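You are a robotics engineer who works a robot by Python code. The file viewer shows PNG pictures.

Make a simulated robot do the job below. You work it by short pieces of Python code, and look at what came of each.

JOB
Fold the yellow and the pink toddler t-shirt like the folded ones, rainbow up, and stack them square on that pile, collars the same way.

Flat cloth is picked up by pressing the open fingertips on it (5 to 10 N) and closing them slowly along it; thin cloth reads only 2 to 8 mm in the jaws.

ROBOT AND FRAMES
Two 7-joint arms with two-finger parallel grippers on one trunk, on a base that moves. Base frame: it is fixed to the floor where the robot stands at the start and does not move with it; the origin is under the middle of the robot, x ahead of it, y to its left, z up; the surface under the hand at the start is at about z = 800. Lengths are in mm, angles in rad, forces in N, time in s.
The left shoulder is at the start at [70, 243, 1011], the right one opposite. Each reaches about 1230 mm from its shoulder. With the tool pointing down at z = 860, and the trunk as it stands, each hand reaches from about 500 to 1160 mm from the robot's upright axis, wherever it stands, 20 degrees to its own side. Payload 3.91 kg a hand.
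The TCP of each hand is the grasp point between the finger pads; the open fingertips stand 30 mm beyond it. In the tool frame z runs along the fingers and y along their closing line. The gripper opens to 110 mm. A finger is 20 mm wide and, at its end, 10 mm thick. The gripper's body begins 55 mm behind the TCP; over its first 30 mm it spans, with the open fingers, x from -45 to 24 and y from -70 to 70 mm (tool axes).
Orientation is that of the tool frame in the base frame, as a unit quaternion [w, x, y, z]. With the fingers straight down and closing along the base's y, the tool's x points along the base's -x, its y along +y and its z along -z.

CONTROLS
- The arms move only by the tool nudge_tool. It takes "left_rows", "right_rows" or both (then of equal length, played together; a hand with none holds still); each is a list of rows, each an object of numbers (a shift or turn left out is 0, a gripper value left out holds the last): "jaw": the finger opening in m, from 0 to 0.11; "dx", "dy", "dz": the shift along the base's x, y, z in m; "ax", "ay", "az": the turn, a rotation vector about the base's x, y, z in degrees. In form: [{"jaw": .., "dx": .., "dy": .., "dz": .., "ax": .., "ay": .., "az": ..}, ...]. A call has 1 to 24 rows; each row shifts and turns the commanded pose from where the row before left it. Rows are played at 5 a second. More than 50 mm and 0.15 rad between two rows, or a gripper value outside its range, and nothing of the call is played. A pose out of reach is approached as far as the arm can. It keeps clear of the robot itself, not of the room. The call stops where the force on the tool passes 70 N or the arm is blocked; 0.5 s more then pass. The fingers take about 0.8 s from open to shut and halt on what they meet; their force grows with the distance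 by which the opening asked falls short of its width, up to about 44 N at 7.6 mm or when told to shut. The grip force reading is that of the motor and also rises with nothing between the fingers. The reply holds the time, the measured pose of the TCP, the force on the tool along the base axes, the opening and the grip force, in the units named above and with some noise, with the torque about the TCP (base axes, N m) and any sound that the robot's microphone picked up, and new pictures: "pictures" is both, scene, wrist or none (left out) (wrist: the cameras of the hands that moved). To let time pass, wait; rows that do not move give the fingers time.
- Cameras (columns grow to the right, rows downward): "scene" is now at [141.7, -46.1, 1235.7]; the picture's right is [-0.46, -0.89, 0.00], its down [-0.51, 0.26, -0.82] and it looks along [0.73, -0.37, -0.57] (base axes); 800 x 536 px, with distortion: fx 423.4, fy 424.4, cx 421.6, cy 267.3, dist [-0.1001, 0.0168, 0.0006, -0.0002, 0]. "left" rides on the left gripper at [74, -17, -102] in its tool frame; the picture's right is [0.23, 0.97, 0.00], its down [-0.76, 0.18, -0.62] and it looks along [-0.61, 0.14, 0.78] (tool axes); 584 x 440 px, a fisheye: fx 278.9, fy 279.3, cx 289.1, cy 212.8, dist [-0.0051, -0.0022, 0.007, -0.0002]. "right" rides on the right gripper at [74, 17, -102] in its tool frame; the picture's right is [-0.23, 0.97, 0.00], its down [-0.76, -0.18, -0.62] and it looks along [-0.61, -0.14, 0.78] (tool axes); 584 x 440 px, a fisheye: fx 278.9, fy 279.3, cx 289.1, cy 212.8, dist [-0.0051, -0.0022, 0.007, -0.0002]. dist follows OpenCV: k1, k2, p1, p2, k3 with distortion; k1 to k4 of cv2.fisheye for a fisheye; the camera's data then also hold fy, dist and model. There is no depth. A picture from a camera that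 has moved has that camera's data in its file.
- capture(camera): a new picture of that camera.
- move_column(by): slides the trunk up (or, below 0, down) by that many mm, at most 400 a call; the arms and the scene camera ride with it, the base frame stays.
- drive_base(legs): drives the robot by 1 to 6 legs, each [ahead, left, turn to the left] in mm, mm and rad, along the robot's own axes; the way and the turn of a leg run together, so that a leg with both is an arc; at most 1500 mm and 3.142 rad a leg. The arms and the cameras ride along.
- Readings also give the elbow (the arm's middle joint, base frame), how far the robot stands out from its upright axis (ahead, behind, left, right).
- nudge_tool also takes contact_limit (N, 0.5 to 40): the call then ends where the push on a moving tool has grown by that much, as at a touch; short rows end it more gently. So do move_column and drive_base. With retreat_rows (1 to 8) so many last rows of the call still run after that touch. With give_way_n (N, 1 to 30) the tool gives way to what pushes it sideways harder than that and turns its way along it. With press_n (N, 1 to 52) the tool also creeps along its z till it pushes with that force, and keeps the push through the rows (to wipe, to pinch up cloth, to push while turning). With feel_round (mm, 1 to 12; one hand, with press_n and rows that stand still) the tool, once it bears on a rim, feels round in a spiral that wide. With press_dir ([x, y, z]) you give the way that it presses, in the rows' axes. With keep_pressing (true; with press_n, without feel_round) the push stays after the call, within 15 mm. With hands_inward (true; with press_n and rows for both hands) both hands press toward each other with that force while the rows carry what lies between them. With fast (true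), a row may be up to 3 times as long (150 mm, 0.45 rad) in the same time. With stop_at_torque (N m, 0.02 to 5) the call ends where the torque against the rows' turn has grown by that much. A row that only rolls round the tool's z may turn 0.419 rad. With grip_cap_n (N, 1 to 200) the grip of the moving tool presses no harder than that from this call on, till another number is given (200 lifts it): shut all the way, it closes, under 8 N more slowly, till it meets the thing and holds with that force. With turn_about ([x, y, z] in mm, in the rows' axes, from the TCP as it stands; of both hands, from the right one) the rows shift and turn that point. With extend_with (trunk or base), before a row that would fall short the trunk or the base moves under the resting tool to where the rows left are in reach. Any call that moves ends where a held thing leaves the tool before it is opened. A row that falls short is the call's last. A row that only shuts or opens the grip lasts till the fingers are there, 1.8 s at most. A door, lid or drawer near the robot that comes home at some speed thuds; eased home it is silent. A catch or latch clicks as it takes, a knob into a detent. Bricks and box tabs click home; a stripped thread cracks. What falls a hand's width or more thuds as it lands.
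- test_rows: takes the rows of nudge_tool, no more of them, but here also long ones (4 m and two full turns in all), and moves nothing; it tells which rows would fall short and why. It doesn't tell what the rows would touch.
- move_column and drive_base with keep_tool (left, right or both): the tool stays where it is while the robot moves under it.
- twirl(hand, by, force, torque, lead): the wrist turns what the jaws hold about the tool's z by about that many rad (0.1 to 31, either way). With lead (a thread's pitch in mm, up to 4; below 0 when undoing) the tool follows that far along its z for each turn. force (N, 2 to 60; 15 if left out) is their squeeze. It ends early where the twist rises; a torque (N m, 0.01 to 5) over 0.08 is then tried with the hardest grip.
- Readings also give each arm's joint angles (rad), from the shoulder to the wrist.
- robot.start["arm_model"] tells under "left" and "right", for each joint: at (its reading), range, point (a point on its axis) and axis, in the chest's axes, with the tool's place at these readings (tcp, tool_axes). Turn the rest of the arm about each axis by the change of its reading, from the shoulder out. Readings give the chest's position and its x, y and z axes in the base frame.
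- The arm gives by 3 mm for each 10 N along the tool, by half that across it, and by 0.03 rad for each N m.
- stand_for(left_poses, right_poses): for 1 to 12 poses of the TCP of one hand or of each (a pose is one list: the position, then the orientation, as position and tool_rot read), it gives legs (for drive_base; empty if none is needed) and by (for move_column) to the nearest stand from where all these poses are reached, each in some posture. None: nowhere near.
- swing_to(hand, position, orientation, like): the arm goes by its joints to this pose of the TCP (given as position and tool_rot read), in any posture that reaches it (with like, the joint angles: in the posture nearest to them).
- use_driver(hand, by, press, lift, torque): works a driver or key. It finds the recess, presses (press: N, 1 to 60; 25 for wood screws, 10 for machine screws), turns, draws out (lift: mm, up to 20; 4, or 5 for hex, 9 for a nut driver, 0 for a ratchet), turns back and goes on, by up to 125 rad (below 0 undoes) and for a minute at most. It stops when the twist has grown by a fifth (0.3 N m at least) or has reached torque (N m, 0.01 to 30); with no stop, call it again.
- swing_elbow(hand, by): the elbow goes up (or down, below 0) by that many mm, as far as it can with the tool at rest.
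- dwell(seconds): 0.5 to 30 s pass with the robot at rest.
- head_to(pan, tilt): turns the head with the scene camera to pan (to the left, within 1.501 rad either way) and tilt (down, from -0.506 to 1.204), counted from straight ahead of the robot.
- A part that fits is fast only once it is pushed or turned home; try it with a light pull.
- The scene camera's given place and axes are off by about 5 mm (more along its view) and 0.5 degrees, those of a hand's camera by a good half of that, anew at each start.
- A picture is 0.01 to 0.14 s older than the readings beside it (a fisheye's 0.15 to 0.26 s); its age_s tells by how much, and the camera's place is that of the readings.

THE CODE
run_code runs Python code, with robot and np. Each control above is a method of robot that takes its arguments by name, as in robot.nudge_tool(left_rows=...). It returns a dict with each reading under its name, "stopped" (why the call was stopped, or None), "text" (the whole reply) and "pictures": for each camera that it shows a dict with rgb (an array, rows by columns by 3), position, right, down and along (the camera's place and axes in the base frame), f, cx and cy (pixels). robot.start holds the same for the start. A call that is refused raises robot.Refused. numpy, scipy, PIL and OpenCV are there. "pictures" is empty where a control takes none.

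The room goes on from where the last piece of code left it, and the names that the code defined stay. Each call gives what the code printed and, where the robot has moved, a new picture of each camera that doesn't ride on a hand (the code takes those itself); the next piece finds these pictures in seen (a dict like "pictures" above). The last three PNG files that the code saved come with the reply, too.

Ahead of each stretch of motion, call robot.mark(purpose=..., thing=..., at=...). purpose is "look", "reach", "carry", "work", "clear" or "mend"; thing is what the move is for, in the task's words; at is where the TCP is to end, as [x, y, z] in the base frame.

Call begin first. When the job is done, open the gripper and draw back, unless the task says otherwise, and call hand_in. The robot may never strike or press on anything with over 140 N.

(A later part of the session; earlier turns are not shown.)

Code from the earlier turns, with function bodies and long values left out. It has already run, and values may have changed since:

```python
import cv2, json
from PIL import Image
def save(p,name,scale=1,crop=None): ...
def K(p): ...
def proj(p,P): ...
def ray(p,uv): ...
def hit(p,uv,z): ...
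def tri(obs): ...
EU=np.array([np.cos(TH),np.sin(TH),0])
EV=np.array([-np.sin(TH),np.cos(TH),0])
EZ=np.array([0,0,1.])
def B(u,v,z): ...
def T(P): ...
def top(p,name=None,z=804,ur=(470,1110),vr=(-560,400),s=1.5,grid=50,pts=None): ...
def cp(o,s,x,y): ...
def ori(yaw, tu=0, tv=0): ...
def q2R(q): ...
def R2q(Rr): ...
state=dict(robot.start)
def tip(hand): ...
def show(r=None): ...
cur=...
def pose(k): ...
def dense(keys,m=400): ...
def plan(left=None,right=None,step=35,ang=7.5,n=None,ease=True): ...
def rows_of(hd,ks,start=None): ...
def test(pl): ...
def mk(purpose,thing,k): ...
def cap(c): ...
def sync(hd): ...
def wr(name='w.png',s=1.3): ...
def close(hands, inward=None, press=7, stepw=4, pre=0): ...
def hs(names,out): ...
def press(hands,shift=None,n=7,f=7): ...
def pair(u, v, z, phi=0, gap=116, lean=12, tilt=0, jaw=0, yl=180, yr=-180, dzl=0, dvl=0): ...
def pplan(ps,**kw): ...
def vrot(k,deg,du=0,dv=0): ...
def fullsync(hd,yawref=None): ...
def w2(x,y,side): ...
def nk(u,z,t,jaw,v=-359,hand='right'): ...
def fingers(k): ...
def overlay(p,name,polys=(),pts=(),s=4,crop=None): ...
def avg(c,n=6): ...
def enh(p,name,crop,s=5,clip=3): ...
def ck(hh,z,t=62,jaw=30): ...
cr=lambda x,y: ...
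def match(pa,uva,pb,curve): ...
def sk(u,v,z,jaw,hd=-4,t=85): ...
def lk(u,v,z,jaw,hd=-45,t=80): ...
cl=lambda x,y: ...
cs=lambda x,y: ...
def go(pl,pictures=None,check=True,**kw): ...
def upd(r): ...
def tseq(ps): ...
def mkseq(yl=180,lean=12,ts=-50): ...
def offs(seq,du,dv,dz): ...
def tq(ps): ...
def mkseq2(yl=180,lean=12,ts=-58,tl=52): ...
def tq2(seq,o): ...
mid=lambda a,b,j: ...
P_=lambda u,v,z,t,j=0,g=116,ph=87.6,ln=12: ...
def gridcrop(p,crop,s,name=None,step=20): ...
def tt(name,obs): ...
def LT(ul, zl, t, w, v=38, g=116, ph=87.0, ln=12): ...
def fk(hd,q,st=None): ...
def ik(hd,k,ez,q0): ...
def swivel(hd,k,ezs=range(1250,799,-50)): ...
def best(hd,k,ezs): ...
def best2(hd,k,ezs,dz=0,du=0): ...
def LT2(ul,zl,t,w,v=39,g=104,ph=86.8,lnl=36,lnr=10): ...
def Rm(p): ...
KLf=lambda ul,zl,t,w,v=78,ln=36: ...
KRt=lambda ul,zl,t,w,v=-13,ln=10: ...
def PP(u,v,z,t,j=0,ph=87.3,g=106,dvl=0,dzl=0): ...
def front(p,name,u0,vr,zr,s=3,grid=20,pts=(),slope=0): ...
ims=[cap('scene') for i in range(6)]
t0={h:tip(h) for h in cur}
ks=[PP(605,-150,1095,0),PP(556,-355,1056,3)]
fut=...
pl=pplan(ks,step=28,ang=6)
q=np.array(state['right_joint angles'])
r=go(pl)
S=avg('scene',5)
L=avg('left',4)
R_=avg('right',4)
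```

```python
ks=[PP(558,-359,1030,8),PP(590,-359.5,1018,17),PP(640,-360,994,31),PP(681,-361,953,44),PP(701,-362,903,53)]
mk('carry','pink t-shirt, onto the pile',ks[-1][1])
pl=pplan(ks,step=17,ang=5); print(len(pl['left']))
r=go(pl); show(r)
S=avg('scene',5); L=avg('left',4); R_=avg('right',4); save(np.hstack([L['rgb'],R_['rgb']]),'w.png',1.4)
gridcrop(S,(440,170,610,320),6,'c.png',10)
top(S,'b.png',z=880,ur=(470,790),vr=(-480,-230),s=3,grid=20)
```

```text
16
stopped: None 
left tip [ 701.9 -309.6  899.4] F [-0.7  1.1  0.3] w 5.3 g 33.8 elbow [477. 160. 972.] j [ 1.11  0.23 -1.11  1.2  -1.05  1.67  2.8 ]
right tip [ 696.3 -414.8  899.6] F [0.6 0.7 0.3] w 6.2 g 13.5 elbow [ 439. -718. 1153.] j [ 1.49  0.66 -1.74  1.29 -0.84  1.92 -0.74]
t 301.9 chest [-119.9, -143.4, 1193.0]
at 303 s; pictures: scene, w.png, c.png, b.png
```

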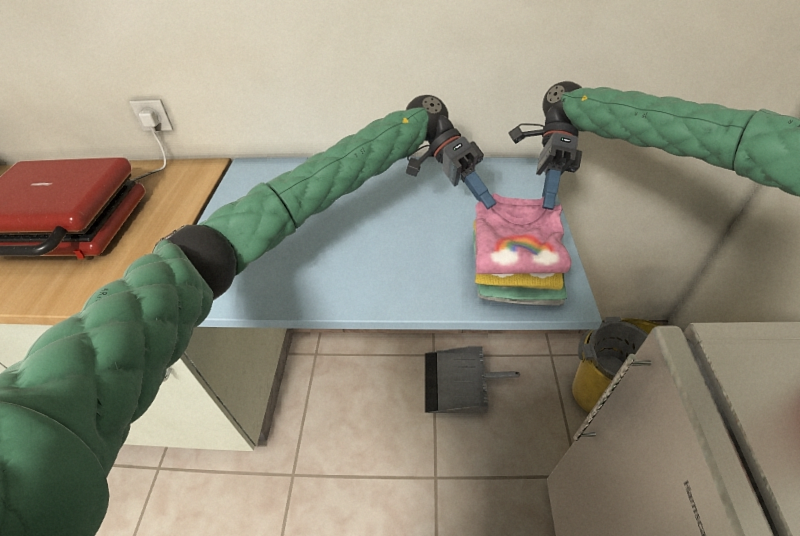

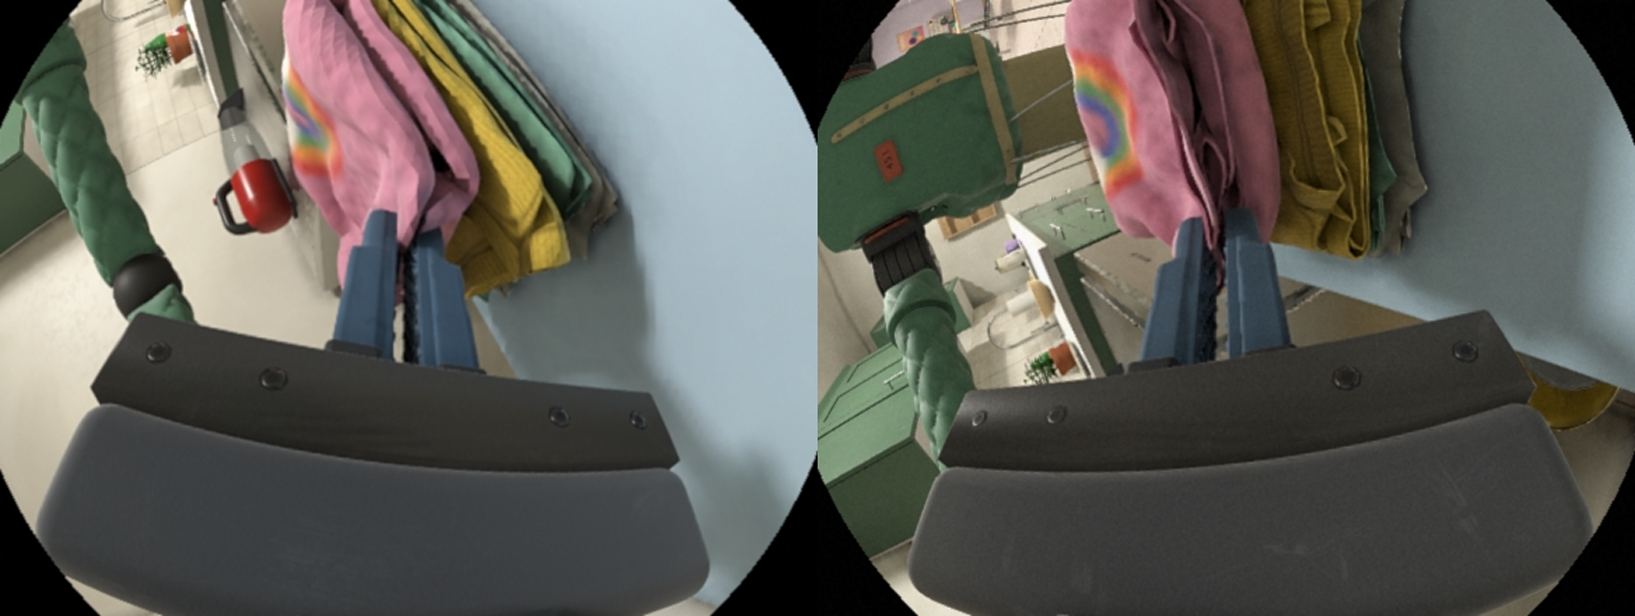

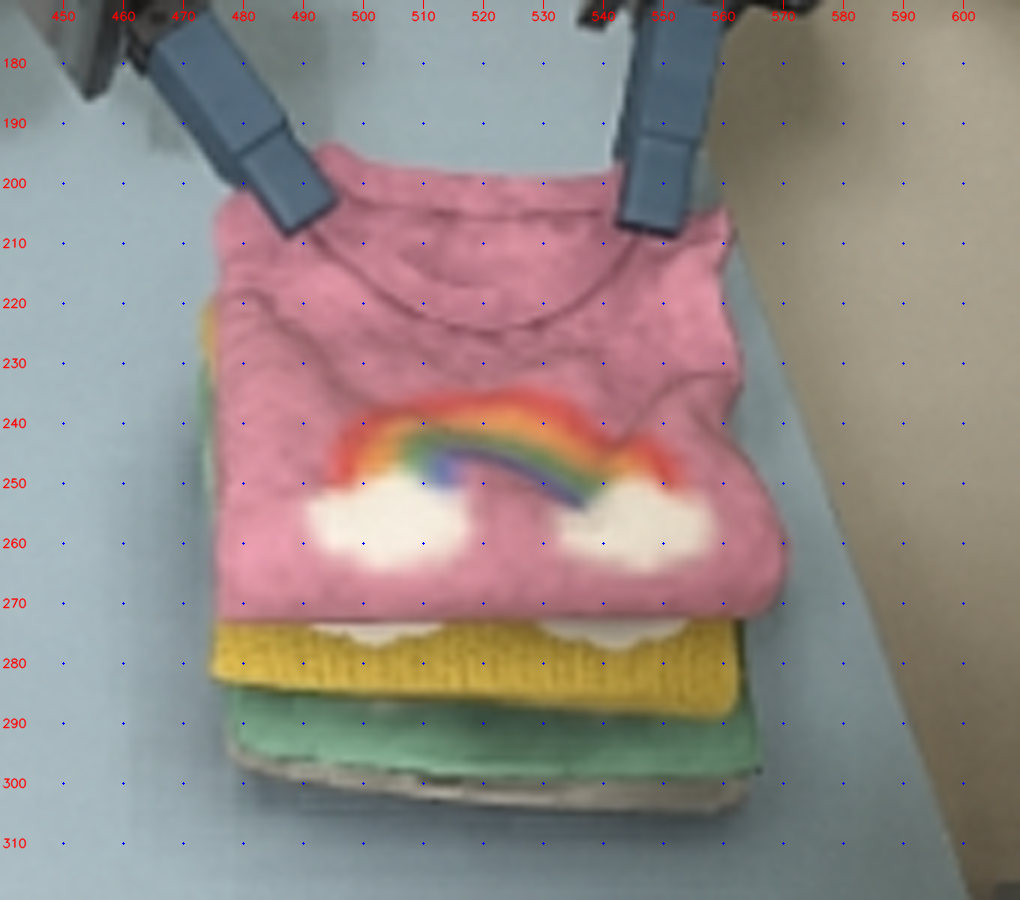

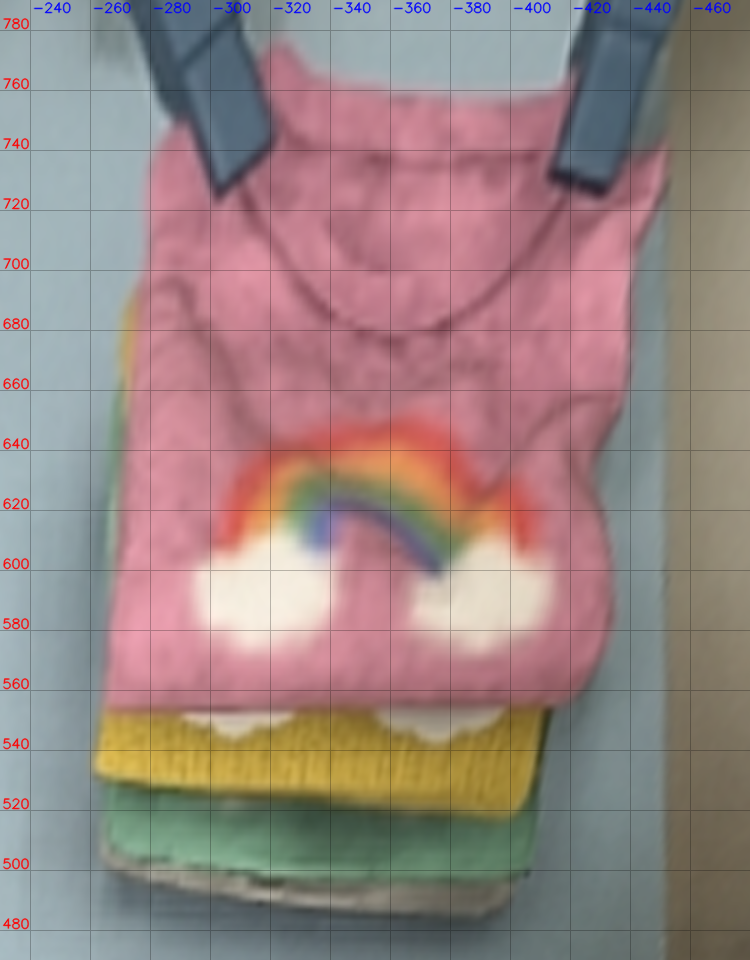

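```python
gridcrop(L,(180,0,460,230),4,'a.png',10); gridcrop(R_,(160,0,450,220),4,'b.png',10)
tt('rainbow top',[(S,(523,235)),(R_,(226,90)),(L,(241,104))])
tt('blue top',[(S,(520,245)),(R_,(213,90)),(L,(224,95))])
for z in (865,875,885,895): print(z,[T(hit(S,q,z)).round()[:2].tolist() for q in ((476,273),(520,273),(564,272),(475,283),(562,288))])
print(T(np.array(L['position'])).round(),T(np.array(R_['position'])).round())
```

```text
rainbow top [ 625.1 -355.1  893.1] [[0.5, 3.5], [-4.0, -6.0], [-1.0, 8.6]]
blue top [ 606.  -351.   895.9] [[3.3, -0.3], [-3.5, -5.4], [3.4, -0.7]]
865 [[568.0, -268.0], [567.0, -344.0], [570.0, -422.0], [545.0, -264.0], [533.0, -410.0]]
875 [[558.0, -266.0], [558.0, -341.0], [561.0, -418.0], [536.0, -262.0], [524.0, -406.0]]
885 [[549.0, -264.0], [549.0, -338.0], [551.0, -413.0], [527.0, -261.0], [516.0, -402.0]]
895 [[540.0, -262.0], [540.0, -335.0], [542.0, -409.0], [518.0, -259.0], [507.0, -397.0]]
[ 749. -174.  952.] [ 824. -372.  973.]
at 303 s; pictures: a.png, b.png
```

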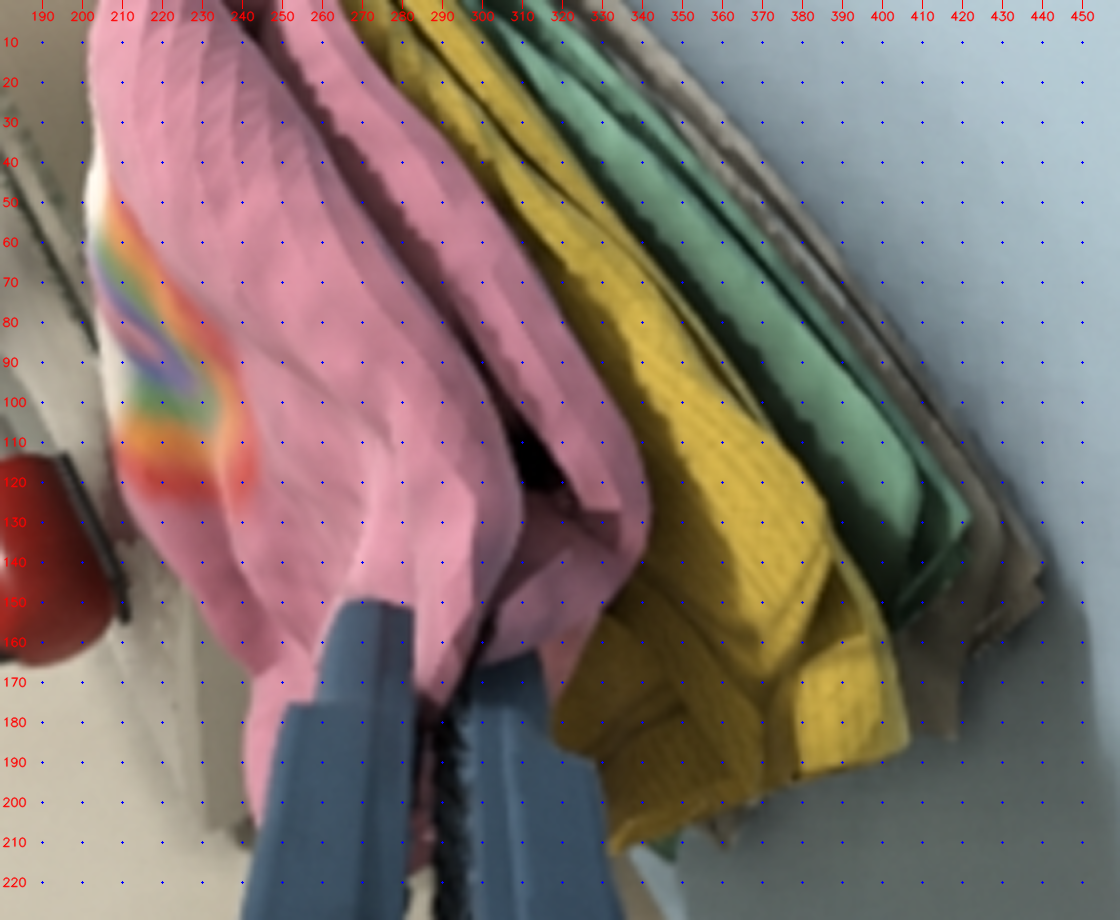

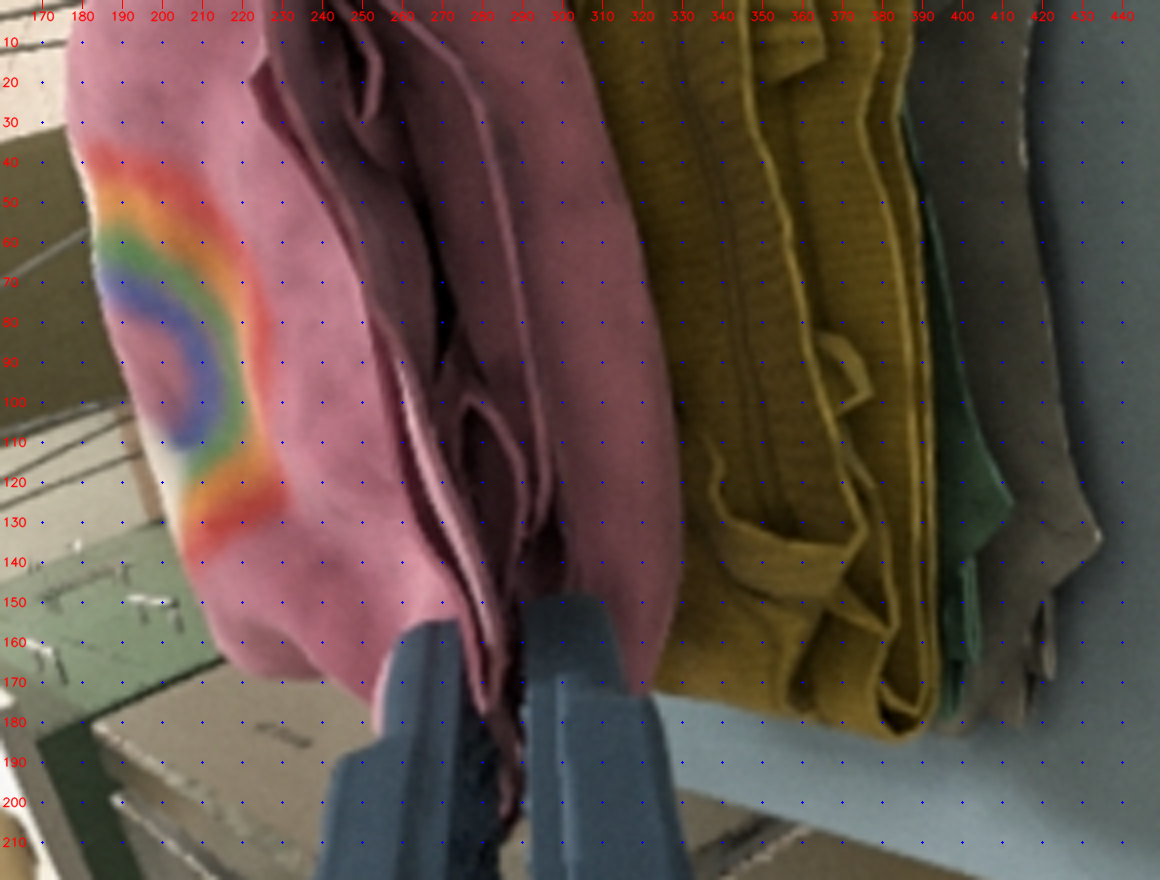

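```python
ks=[PP(714,-362,886,54)]
r=go(pplan(ks,n=4,ease=False)); show(r)
S=avg('scene',5); L=avg('left',4); R_=avg('right',4); save(np.hstack([L['rgb'],R_['rgb']]),'w.png',1.4)
gridcrop(S,(440,170,610,320),6,'c.png',10)
top(S,'b.png',z=880,ur=(470,790),vr=(-480,-230),s=3,grid=20)
```

```text
stopped: None 
left tip [ 715.5 -309.3  883.3] F [-0.9  0.7  0.3] w 5.3 g 33.0 elbow [479. 147. 971.] j [ 1.11  0.2  -1.12  1.13 -1.05  1.7   2.77]
right tip [ 709.4 -413.9  882.5] F [0.5 0.2 0.5] w 6.2 g 13.2 elbow [ 451. -700. 1160.] j [ 1.52  0.62 -1.82  1.22 -0.8   1.91 -0.81]
t 304.5 chest [-119.6, -143.3, 1192.8]
at 305 s; pictures: scene, w.png, c.png, b.png
```

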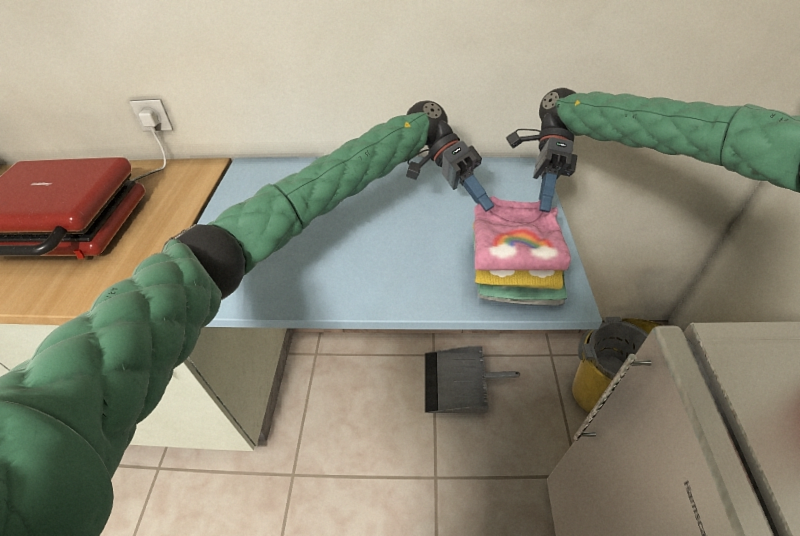

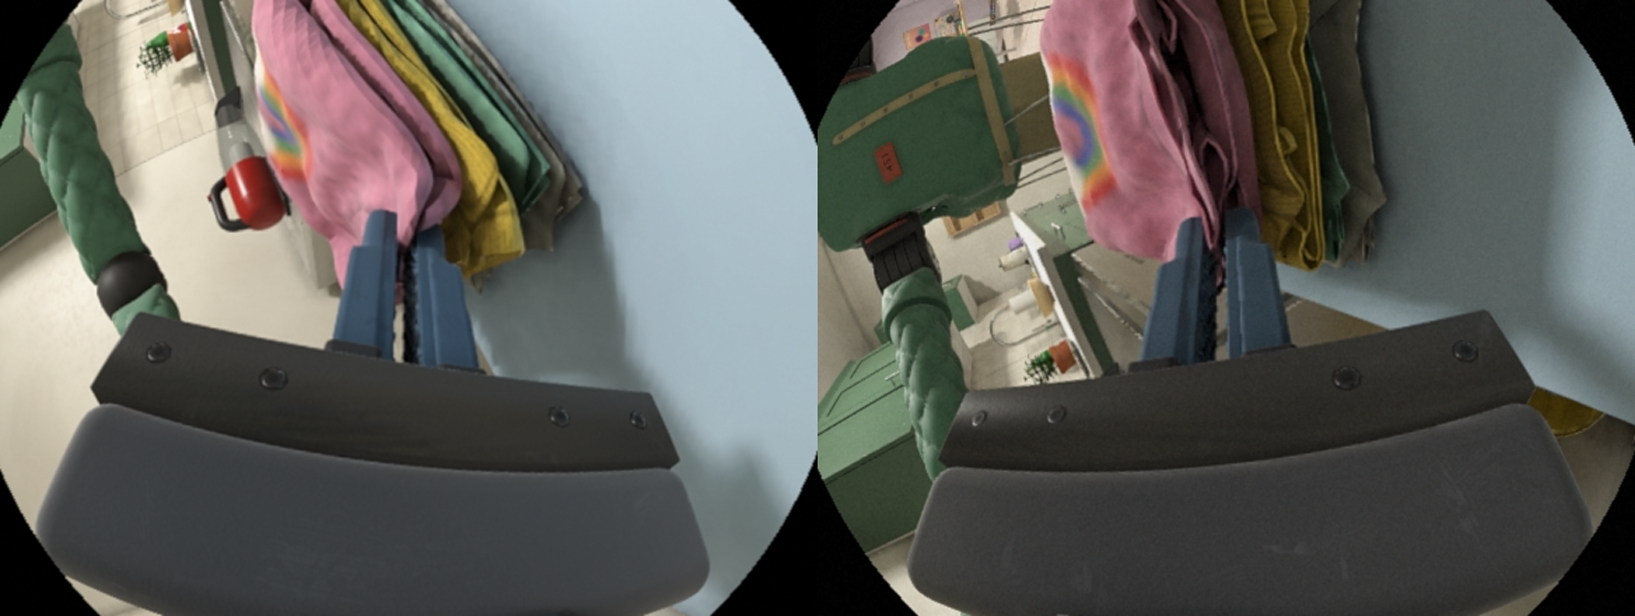

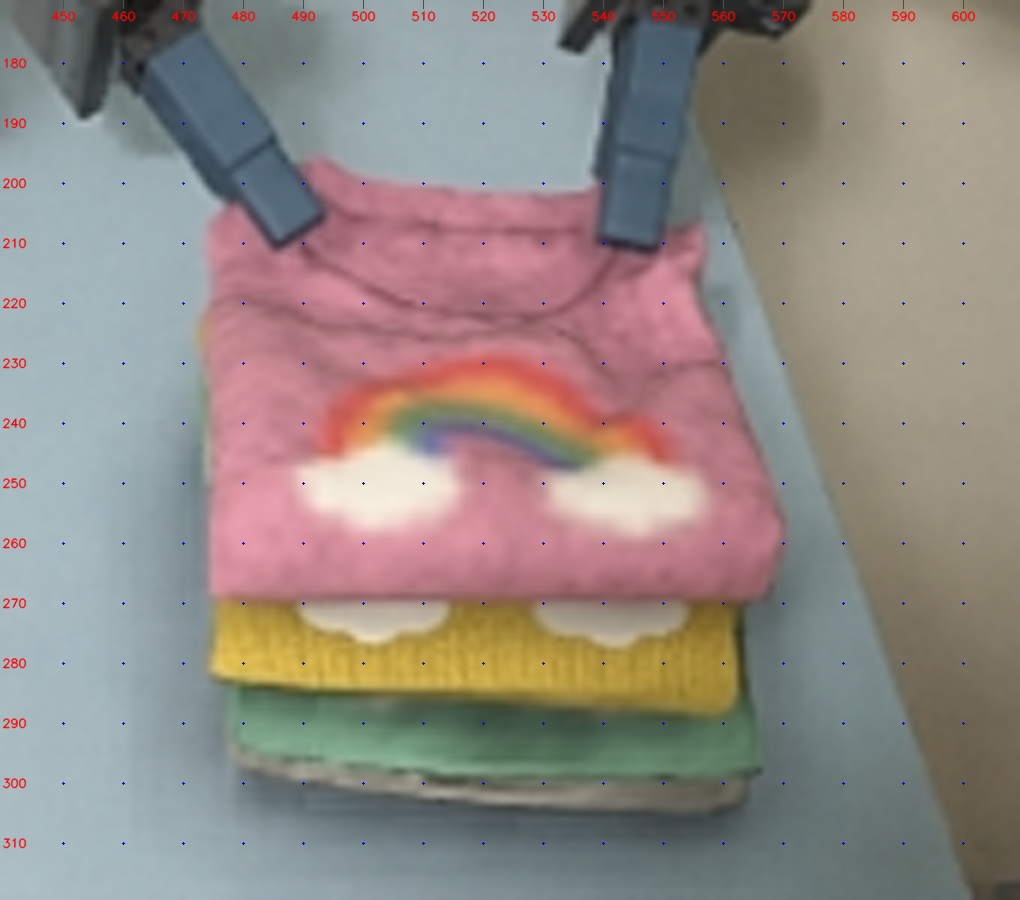

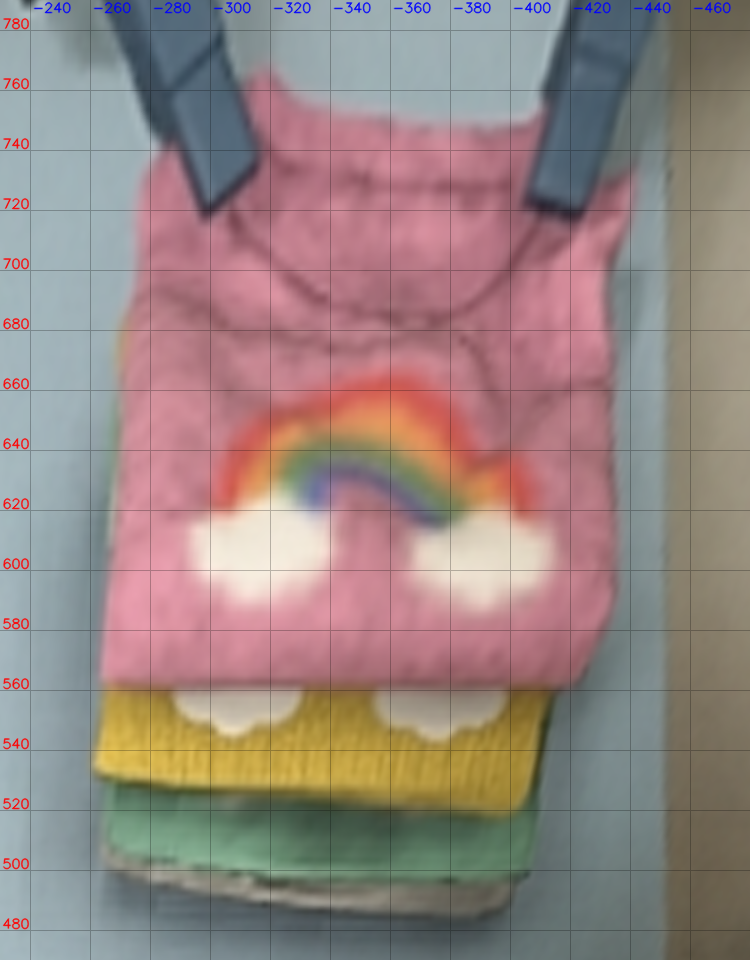

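```python
def RL(ul,zl,t,w,v=-362):
    a=np.radians(t); return PP(ul-w/2*np.cos(a),v,zl+w/2*np.sin(a),t,w)
o=RL(714,884,54,26)
c0={h:cur[h].copy() for h in cur}
cur['left']=np.array(o[0],float); cur['right']=np.array(o[1],float)
HV=[pair(660,-358,965,87.3,96,22,8,40)[0],pair(660,-358,965,87.3,96,12,8,40)[1]]
p2=pplan([RL(738,885,52,28),RL(762,892,48,30),RL(762,930,36,36),HV],step=20,ang=6)
cur.update(c0)
pl={'left':np.vstack([mid(c0['left'],o[0],26),o[0],o[0],p2['left']]),'right':np.vstack([mid(c0['right'],o[1],26),o[1],o[1],p2['right']])}
test(pl)
mk('clear','pink t-shirt, let go on the pile',HV[1])
r=go(pl); show(r)
S=avg('scene',5); L=avg('left',4); R_=avg('right',4); save(np.hstack([L['rgb'],R_['rgb']]),'w.png',1.4)
gridcrop(S,(440,170,610,320),6,'c.png',10)
top(S,'b.png',z=880,ur=(470,790),vr=(-480,-230),s=3,grid=20)
```

```text
15 rows; every row is in reach
stopped: None 
left tip [ 661.7 -309.4  962.7] F [-0.3  0.9  0.8] w 38.4 g 0.1 elbow [ 493.  226. 1062.] j [ 1.29  0.36 -1.25  1.68 -1.56  1.48  2.82]
right tip [ 655.7 -405.6  961.9] F [1.2 0.1 0.1] w 39.1 g 0.0 elbow [ 342. -826. 1239.] j [ 1.72  0.93 -1.78  1.87 -1.28  1.35 -0.62]
t 311.8 chest [-121.7, -143.0, 1192.9]
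at 312 s; pictures: scene, w.png, c.png, b.png
```

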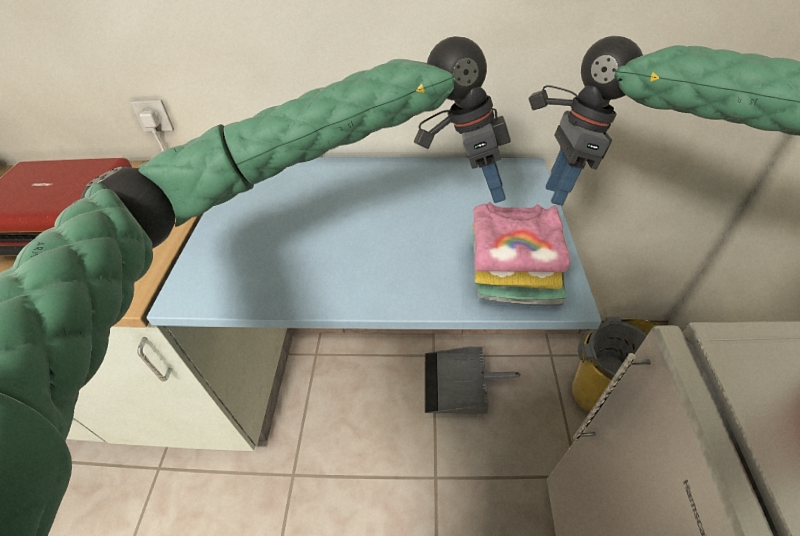

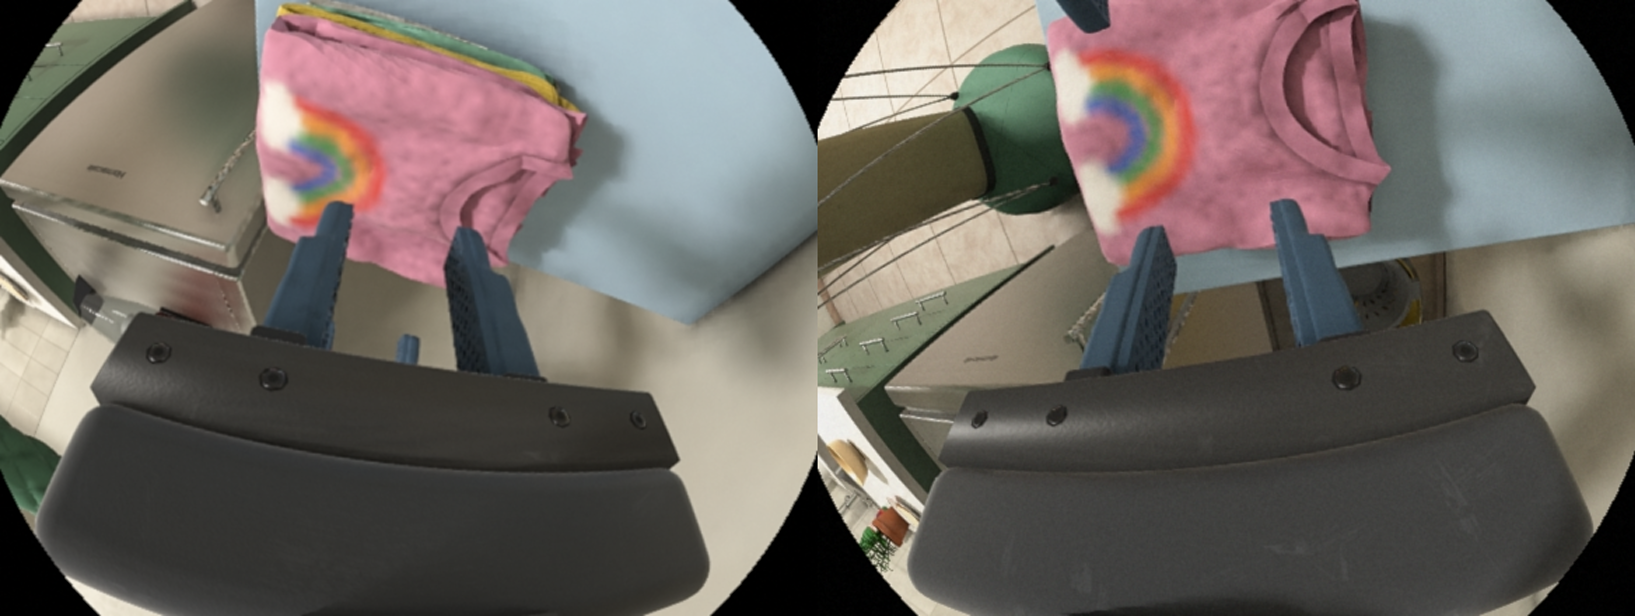

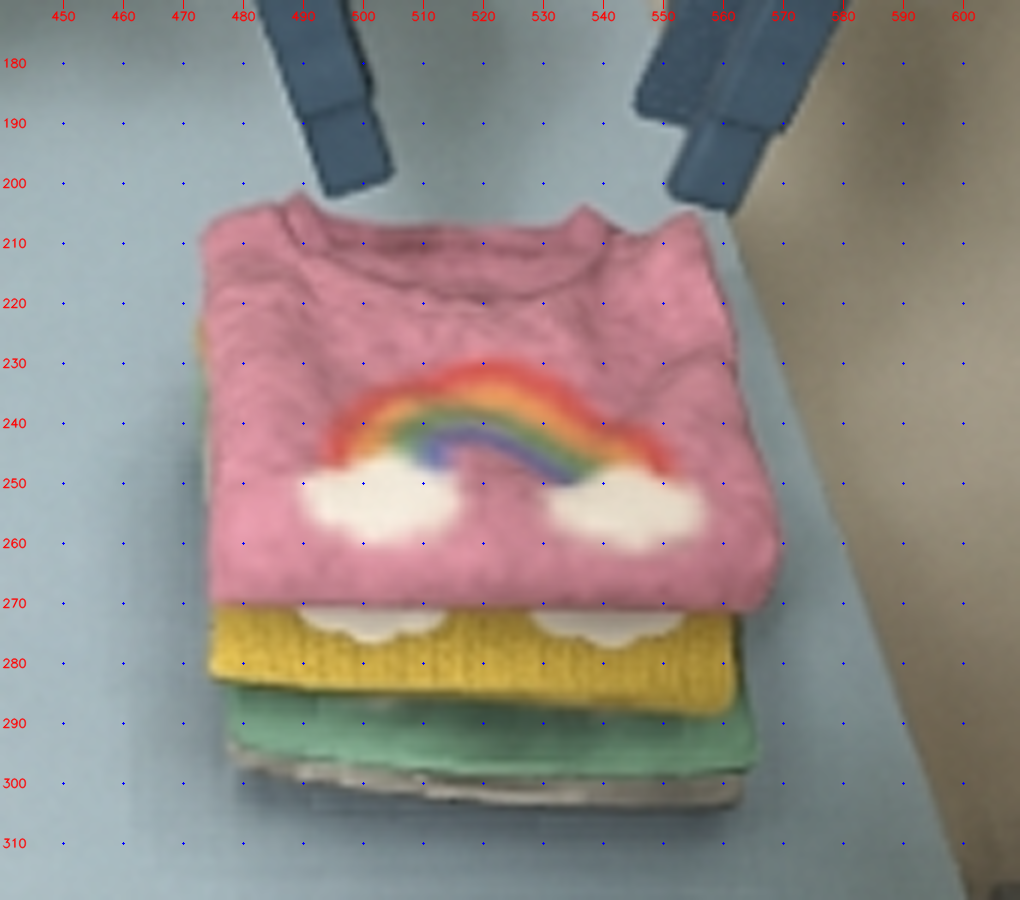

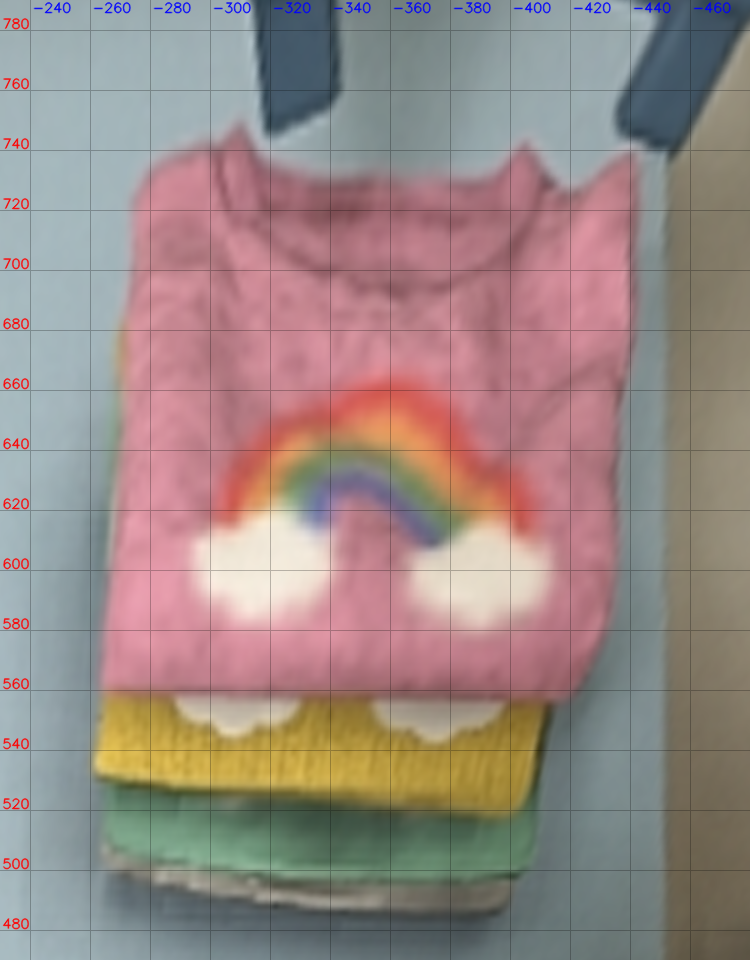

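```python
gridcrop(L,(170,0,440,215),4,'a.png',10); gridcrop(R_,(150,0,430,200),4,'b.png',10)
top(R_,'t.png',z=885,ur=(520,780),vr=(-470,-250),s=3,grid=20);
```

```text
at 312 s; pictures: a.png, b.png, t.png
```

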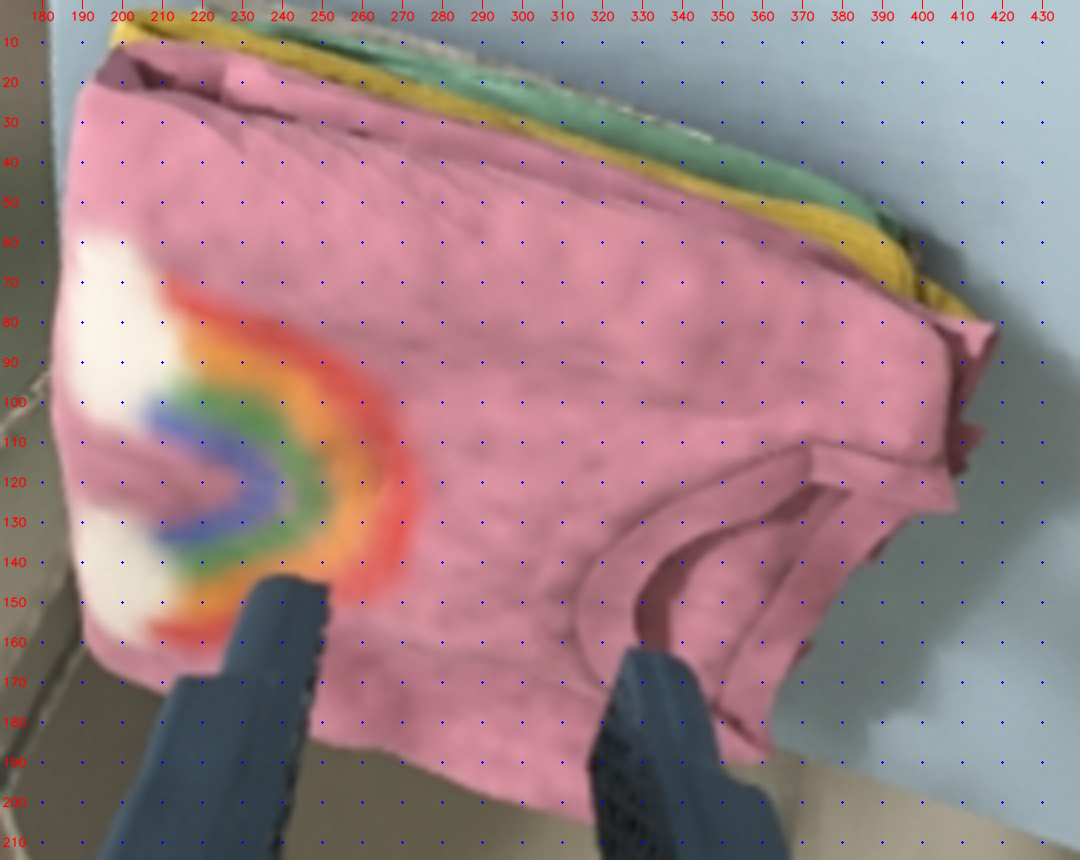

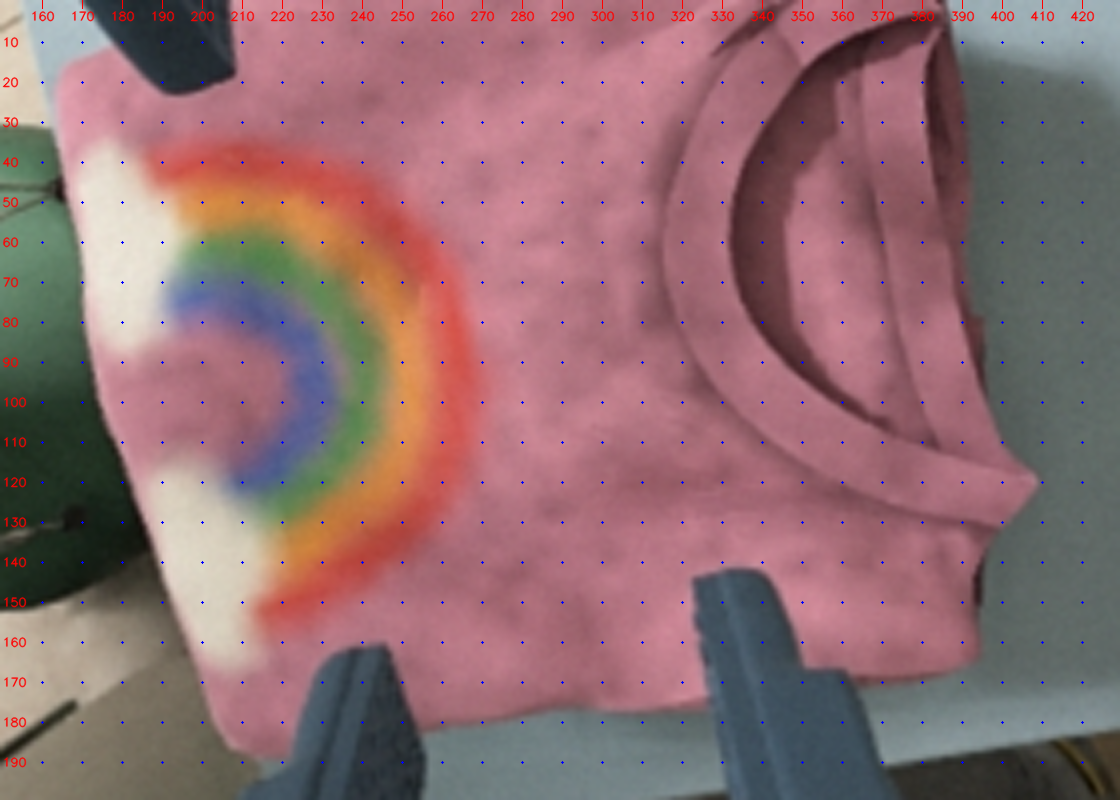

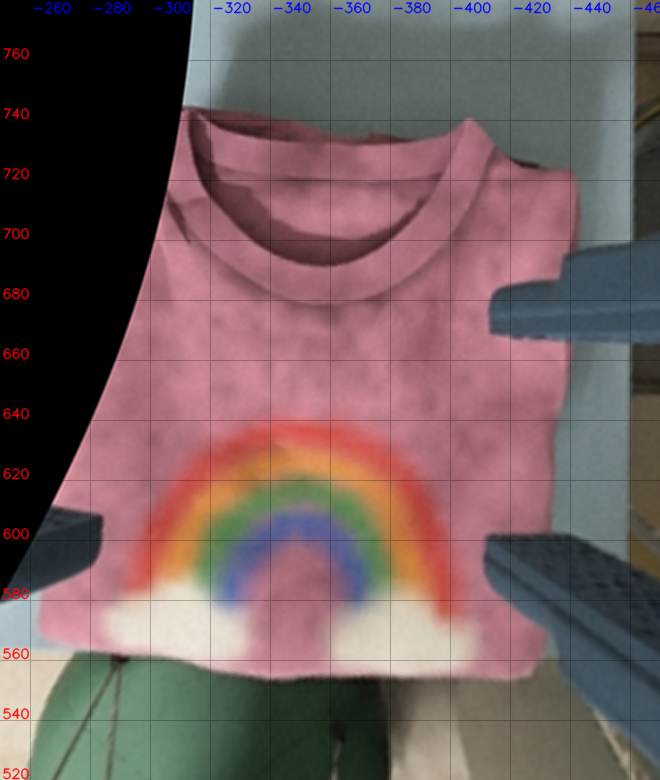

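```python
tt('right peak',[(L,(362,189)),(R_,(409,120)),(S,(537,203.5))])
tt('left peak',[(L,(408,127)),(S,(489.5,201.5))])
tt('blue L end',[(L,(207,103)),(R_,(192,74)),(S,(511.5,246))])
tt('blue R end',[(L,(209,133)),(R_,(208,120)),(S,(533,249.5))])
tt('red L end',[(L,(212,73)),(R_,(186,41)),(S,(495.5,247))])
tt('red R end',[(L,(207,157)),(R_,(215,152)),(S,(549,249))])
tt('rainbow top',[(L,(276,125)),(R_,(270,92)),(S,(521,229.5))])
tt('neck front',[(L,(313,155)),(R_,(316,68)),(S,(520,219.5))])
tt('right shoulder',[(R_,(394,164)),(S,(555,205))])
tt('left fold corner',[(L,(197,13)),(S,(475,269.5))])
tt('yellow left fold corner',[(L,(201,2)),(S,(474.5,282))])
print('hem corner',T(hit(L,(418,80),870)).round(), 'left shoulder',T(hit(L,(404,84),880)).round())
```

```text
right peak [ 739.6 -405.7  881.8] [[2.1, 1.3], [-2.5, -1.5], [0.7, 0.3]]
left peak [ 737.3 -307.9  888.9] [[-0.0, -0.6], [0.1, -0.2]]
blue L end [ 589.5 -327.2  906.6] [[1.7, 1.2], [-1.5, -1.1], [0.3, 0.5]]
blue R end [ 587.1 -365.9  900.9] [[1.9, 0.9], [-2.0, -2.0], [0.8, 0.5]]
red L end [ 591.8 -300.2  903.4] [[0.5, -0.2], [-0.4, 0.1], [0.1, -0.0]]
red R end [ 585.4 -392.8  905.1] [[2.0, -0.3], [-2.3, -1.3], [1.0, -0.0]]
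rainbow top [ 642.6 -355.6  891. ] [[0.6, 8.5], [-0.3, -8.4], [0.7, 3.2]]
neck front [ 677.1 -356.6  897.5] [[1.9, -3.9], [-2.8, 4.8], [-0.3, -1.8]]
right shoulder [ 722.  -435.9  893.2] [[-0.1, -2.0], [0.8, -0.1]]
left fold corner [ 566.1 -266.3  875.3] [[0.0, -1.4], [0.6, -0.2]]
yellow left fold corner [ 557.6 -266.1  852.4] [[0.0, -0.5], [0.2, -0.1]]
hem corner [ 733. -277.  870.] left shoulder [ 721. -280.  880.]
at 312 s; pictures: none, as the robot has not moved
```

```python
def PT(u,z,j=34,v=-348,t=0): return [pair(u,v,z,88,92,18,t,j)[0],pair(u,v,z,88,92,10,t,j)[1]]
ks=[PT(612,935,t=2),PT(600,908),PT(599,876)]
pl=pplan(ks,step=18,ang=5); test(pl)
mk('work','pink t-shirt, pat the fold flat',ks[-1][1])
r=go(pl)
r=press(['left','right'],f=8,n=8); show(r)
S=avg('scene',3); gridcrop(S,(440,170,610,320),6,'c.png',10); wr()
```

```text
8 rows; every row is in reach
stopped: None 
left tip [ 599.4 -304.4  866.8] F [-0.4  1.4  3.9] w 32.2 g 0.0 elbow [ 474.  248. 1022.] j [ 1.22  0.4  -1.37  1.86 -1.82  1.4   2.94]
right tip [ 595.4 -392.7  865.4] F [ 0.7 -0.1  3.6] w 33.1 g 0.0 elbow [ 325. -843. 1204.] j [ 1.64  0.97 -1.87  2.06 -1.57  1.18 -0.47]
t 315.9 chest [-123.0, -142.3, 1190.7]
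at 316 s; pictures: scene, c.png, w.png
```

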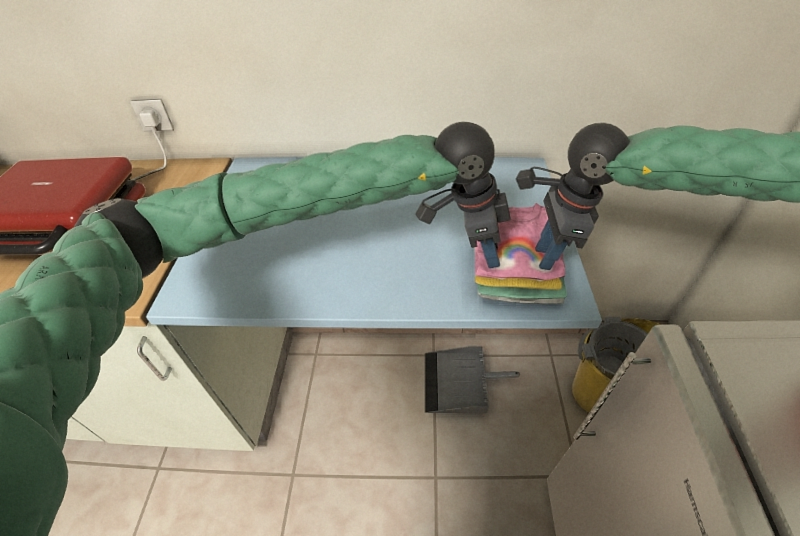

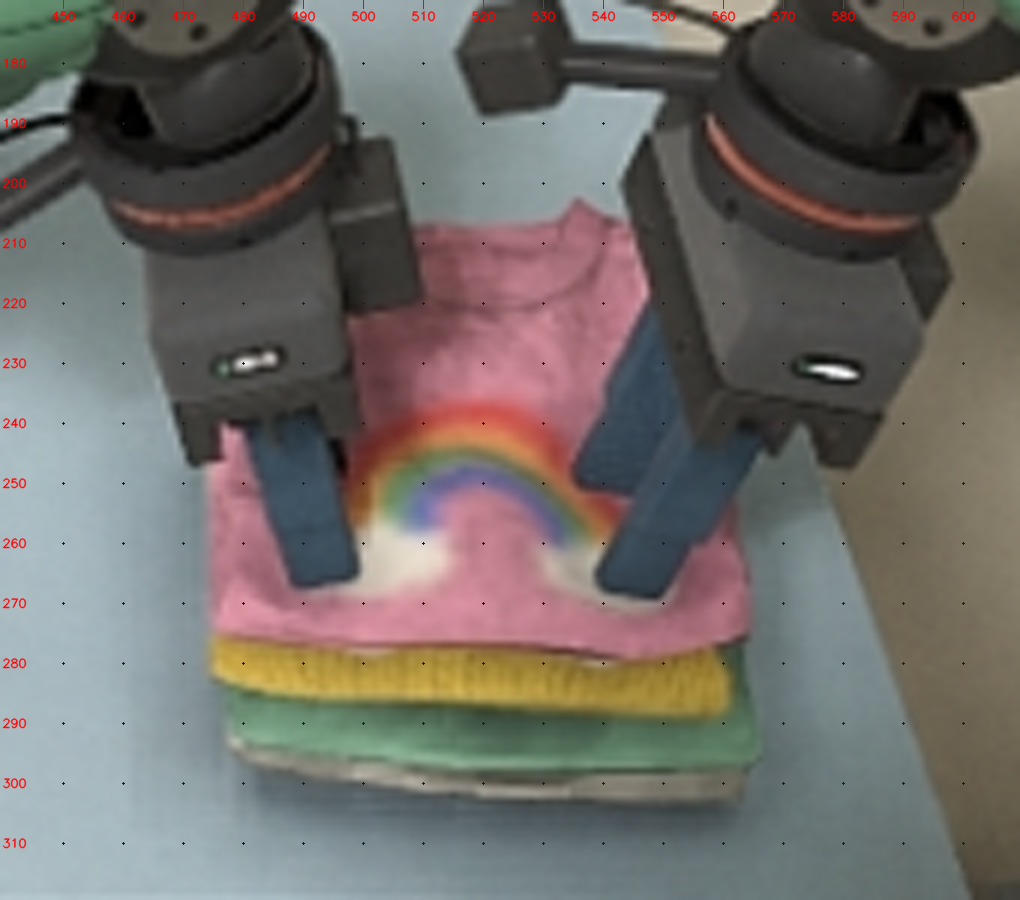

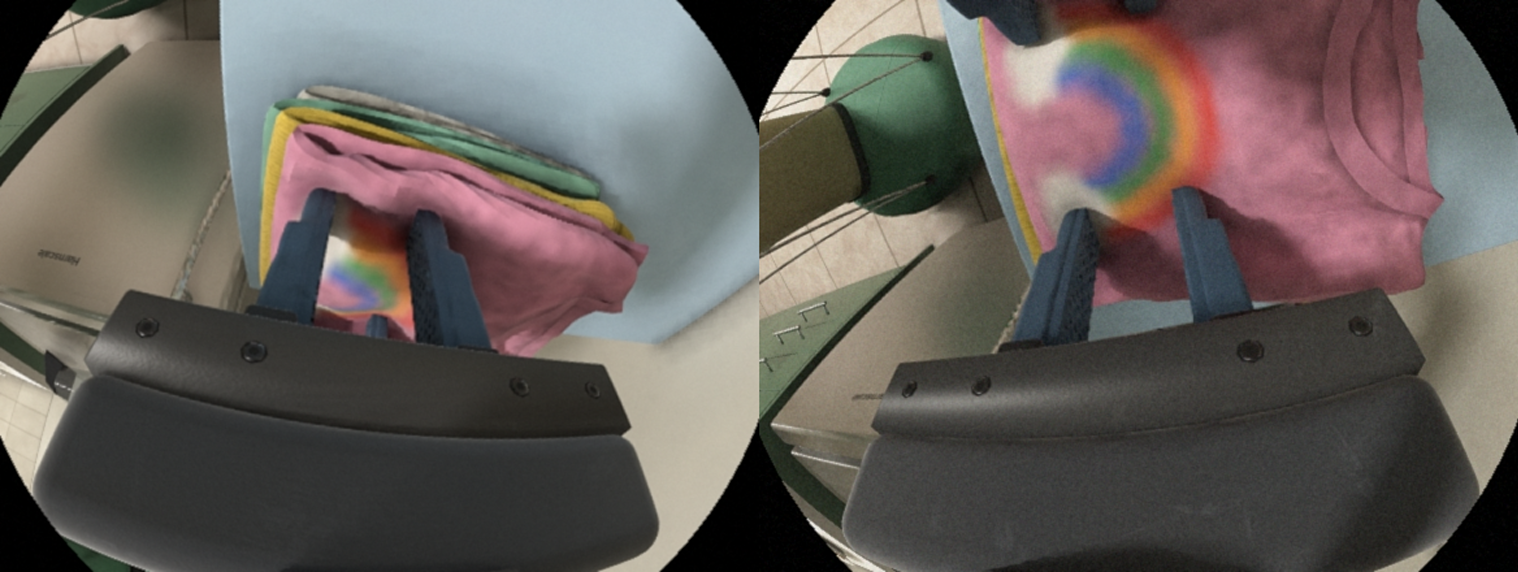

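```python
r=press(['left','right'],f=8,n=9); show(r)
ks=[PT(599,905),PT(604,950,j=44),PT(620,990,j=56,t=2)]
pl=pplan(ks,step=22,ang=5)
mk('clear','pink t-shirt, hands off the pile',ks[-1][1])
r=go(pl); show(r)
S=avg('scene',5); L=avg('left',4); R_=avg('right',4)
gridcrop(S,(440,170,610,320),6,'c.png',10)
gridcrop(L,(190,0,440,200),4,'a.png',10); gridcrop(R_,(180,0,440,200),4,'b.png',10);
```

```text
stopped: None 
left tip [ 599.5 -305.8  862.9] F [-0.   1.9  6.8] w 32.0 g 0.3 elbow [ 473.  247. 1019.] j [ 1.21  0.4  -1.37  1.86 -1.82  1.4   2.93]
right tip [ 595.5 -391.9  861.7] F [ 0.1 -1.5  7.5] w 33.1 g 0.0 elbow [ 326. -841. 1203.] j [ 1.64  0.97 -1.87  2.05 -1.58  1.18 -0.47]
t 322.1 chest [-123.5, -142.1, 1190.7]
stopped: None 
left tip [ 621.2 -302.7  988. ] F [-0.4  0.4  0.8] w 55.9 g 0.0 elbow [ 495.  238. 1082.] j [ 1.33  0.38 -1.26  1.82 -1.64  1.52  2.94]
right tip [ 618.  -391.9  988. ] F [ 1.   0.1 -0.1] w 56.1 g 0.1 elbow [ 325. -839. 1253.] j [ 1.77  0.96 -1.78  2.01 -1.38  1.33 -0.51]
t 324.9 chest [-122.1, -142.9, 1191.8]
at 325 s; pictures: scene, c.png, a.png, b.png
```

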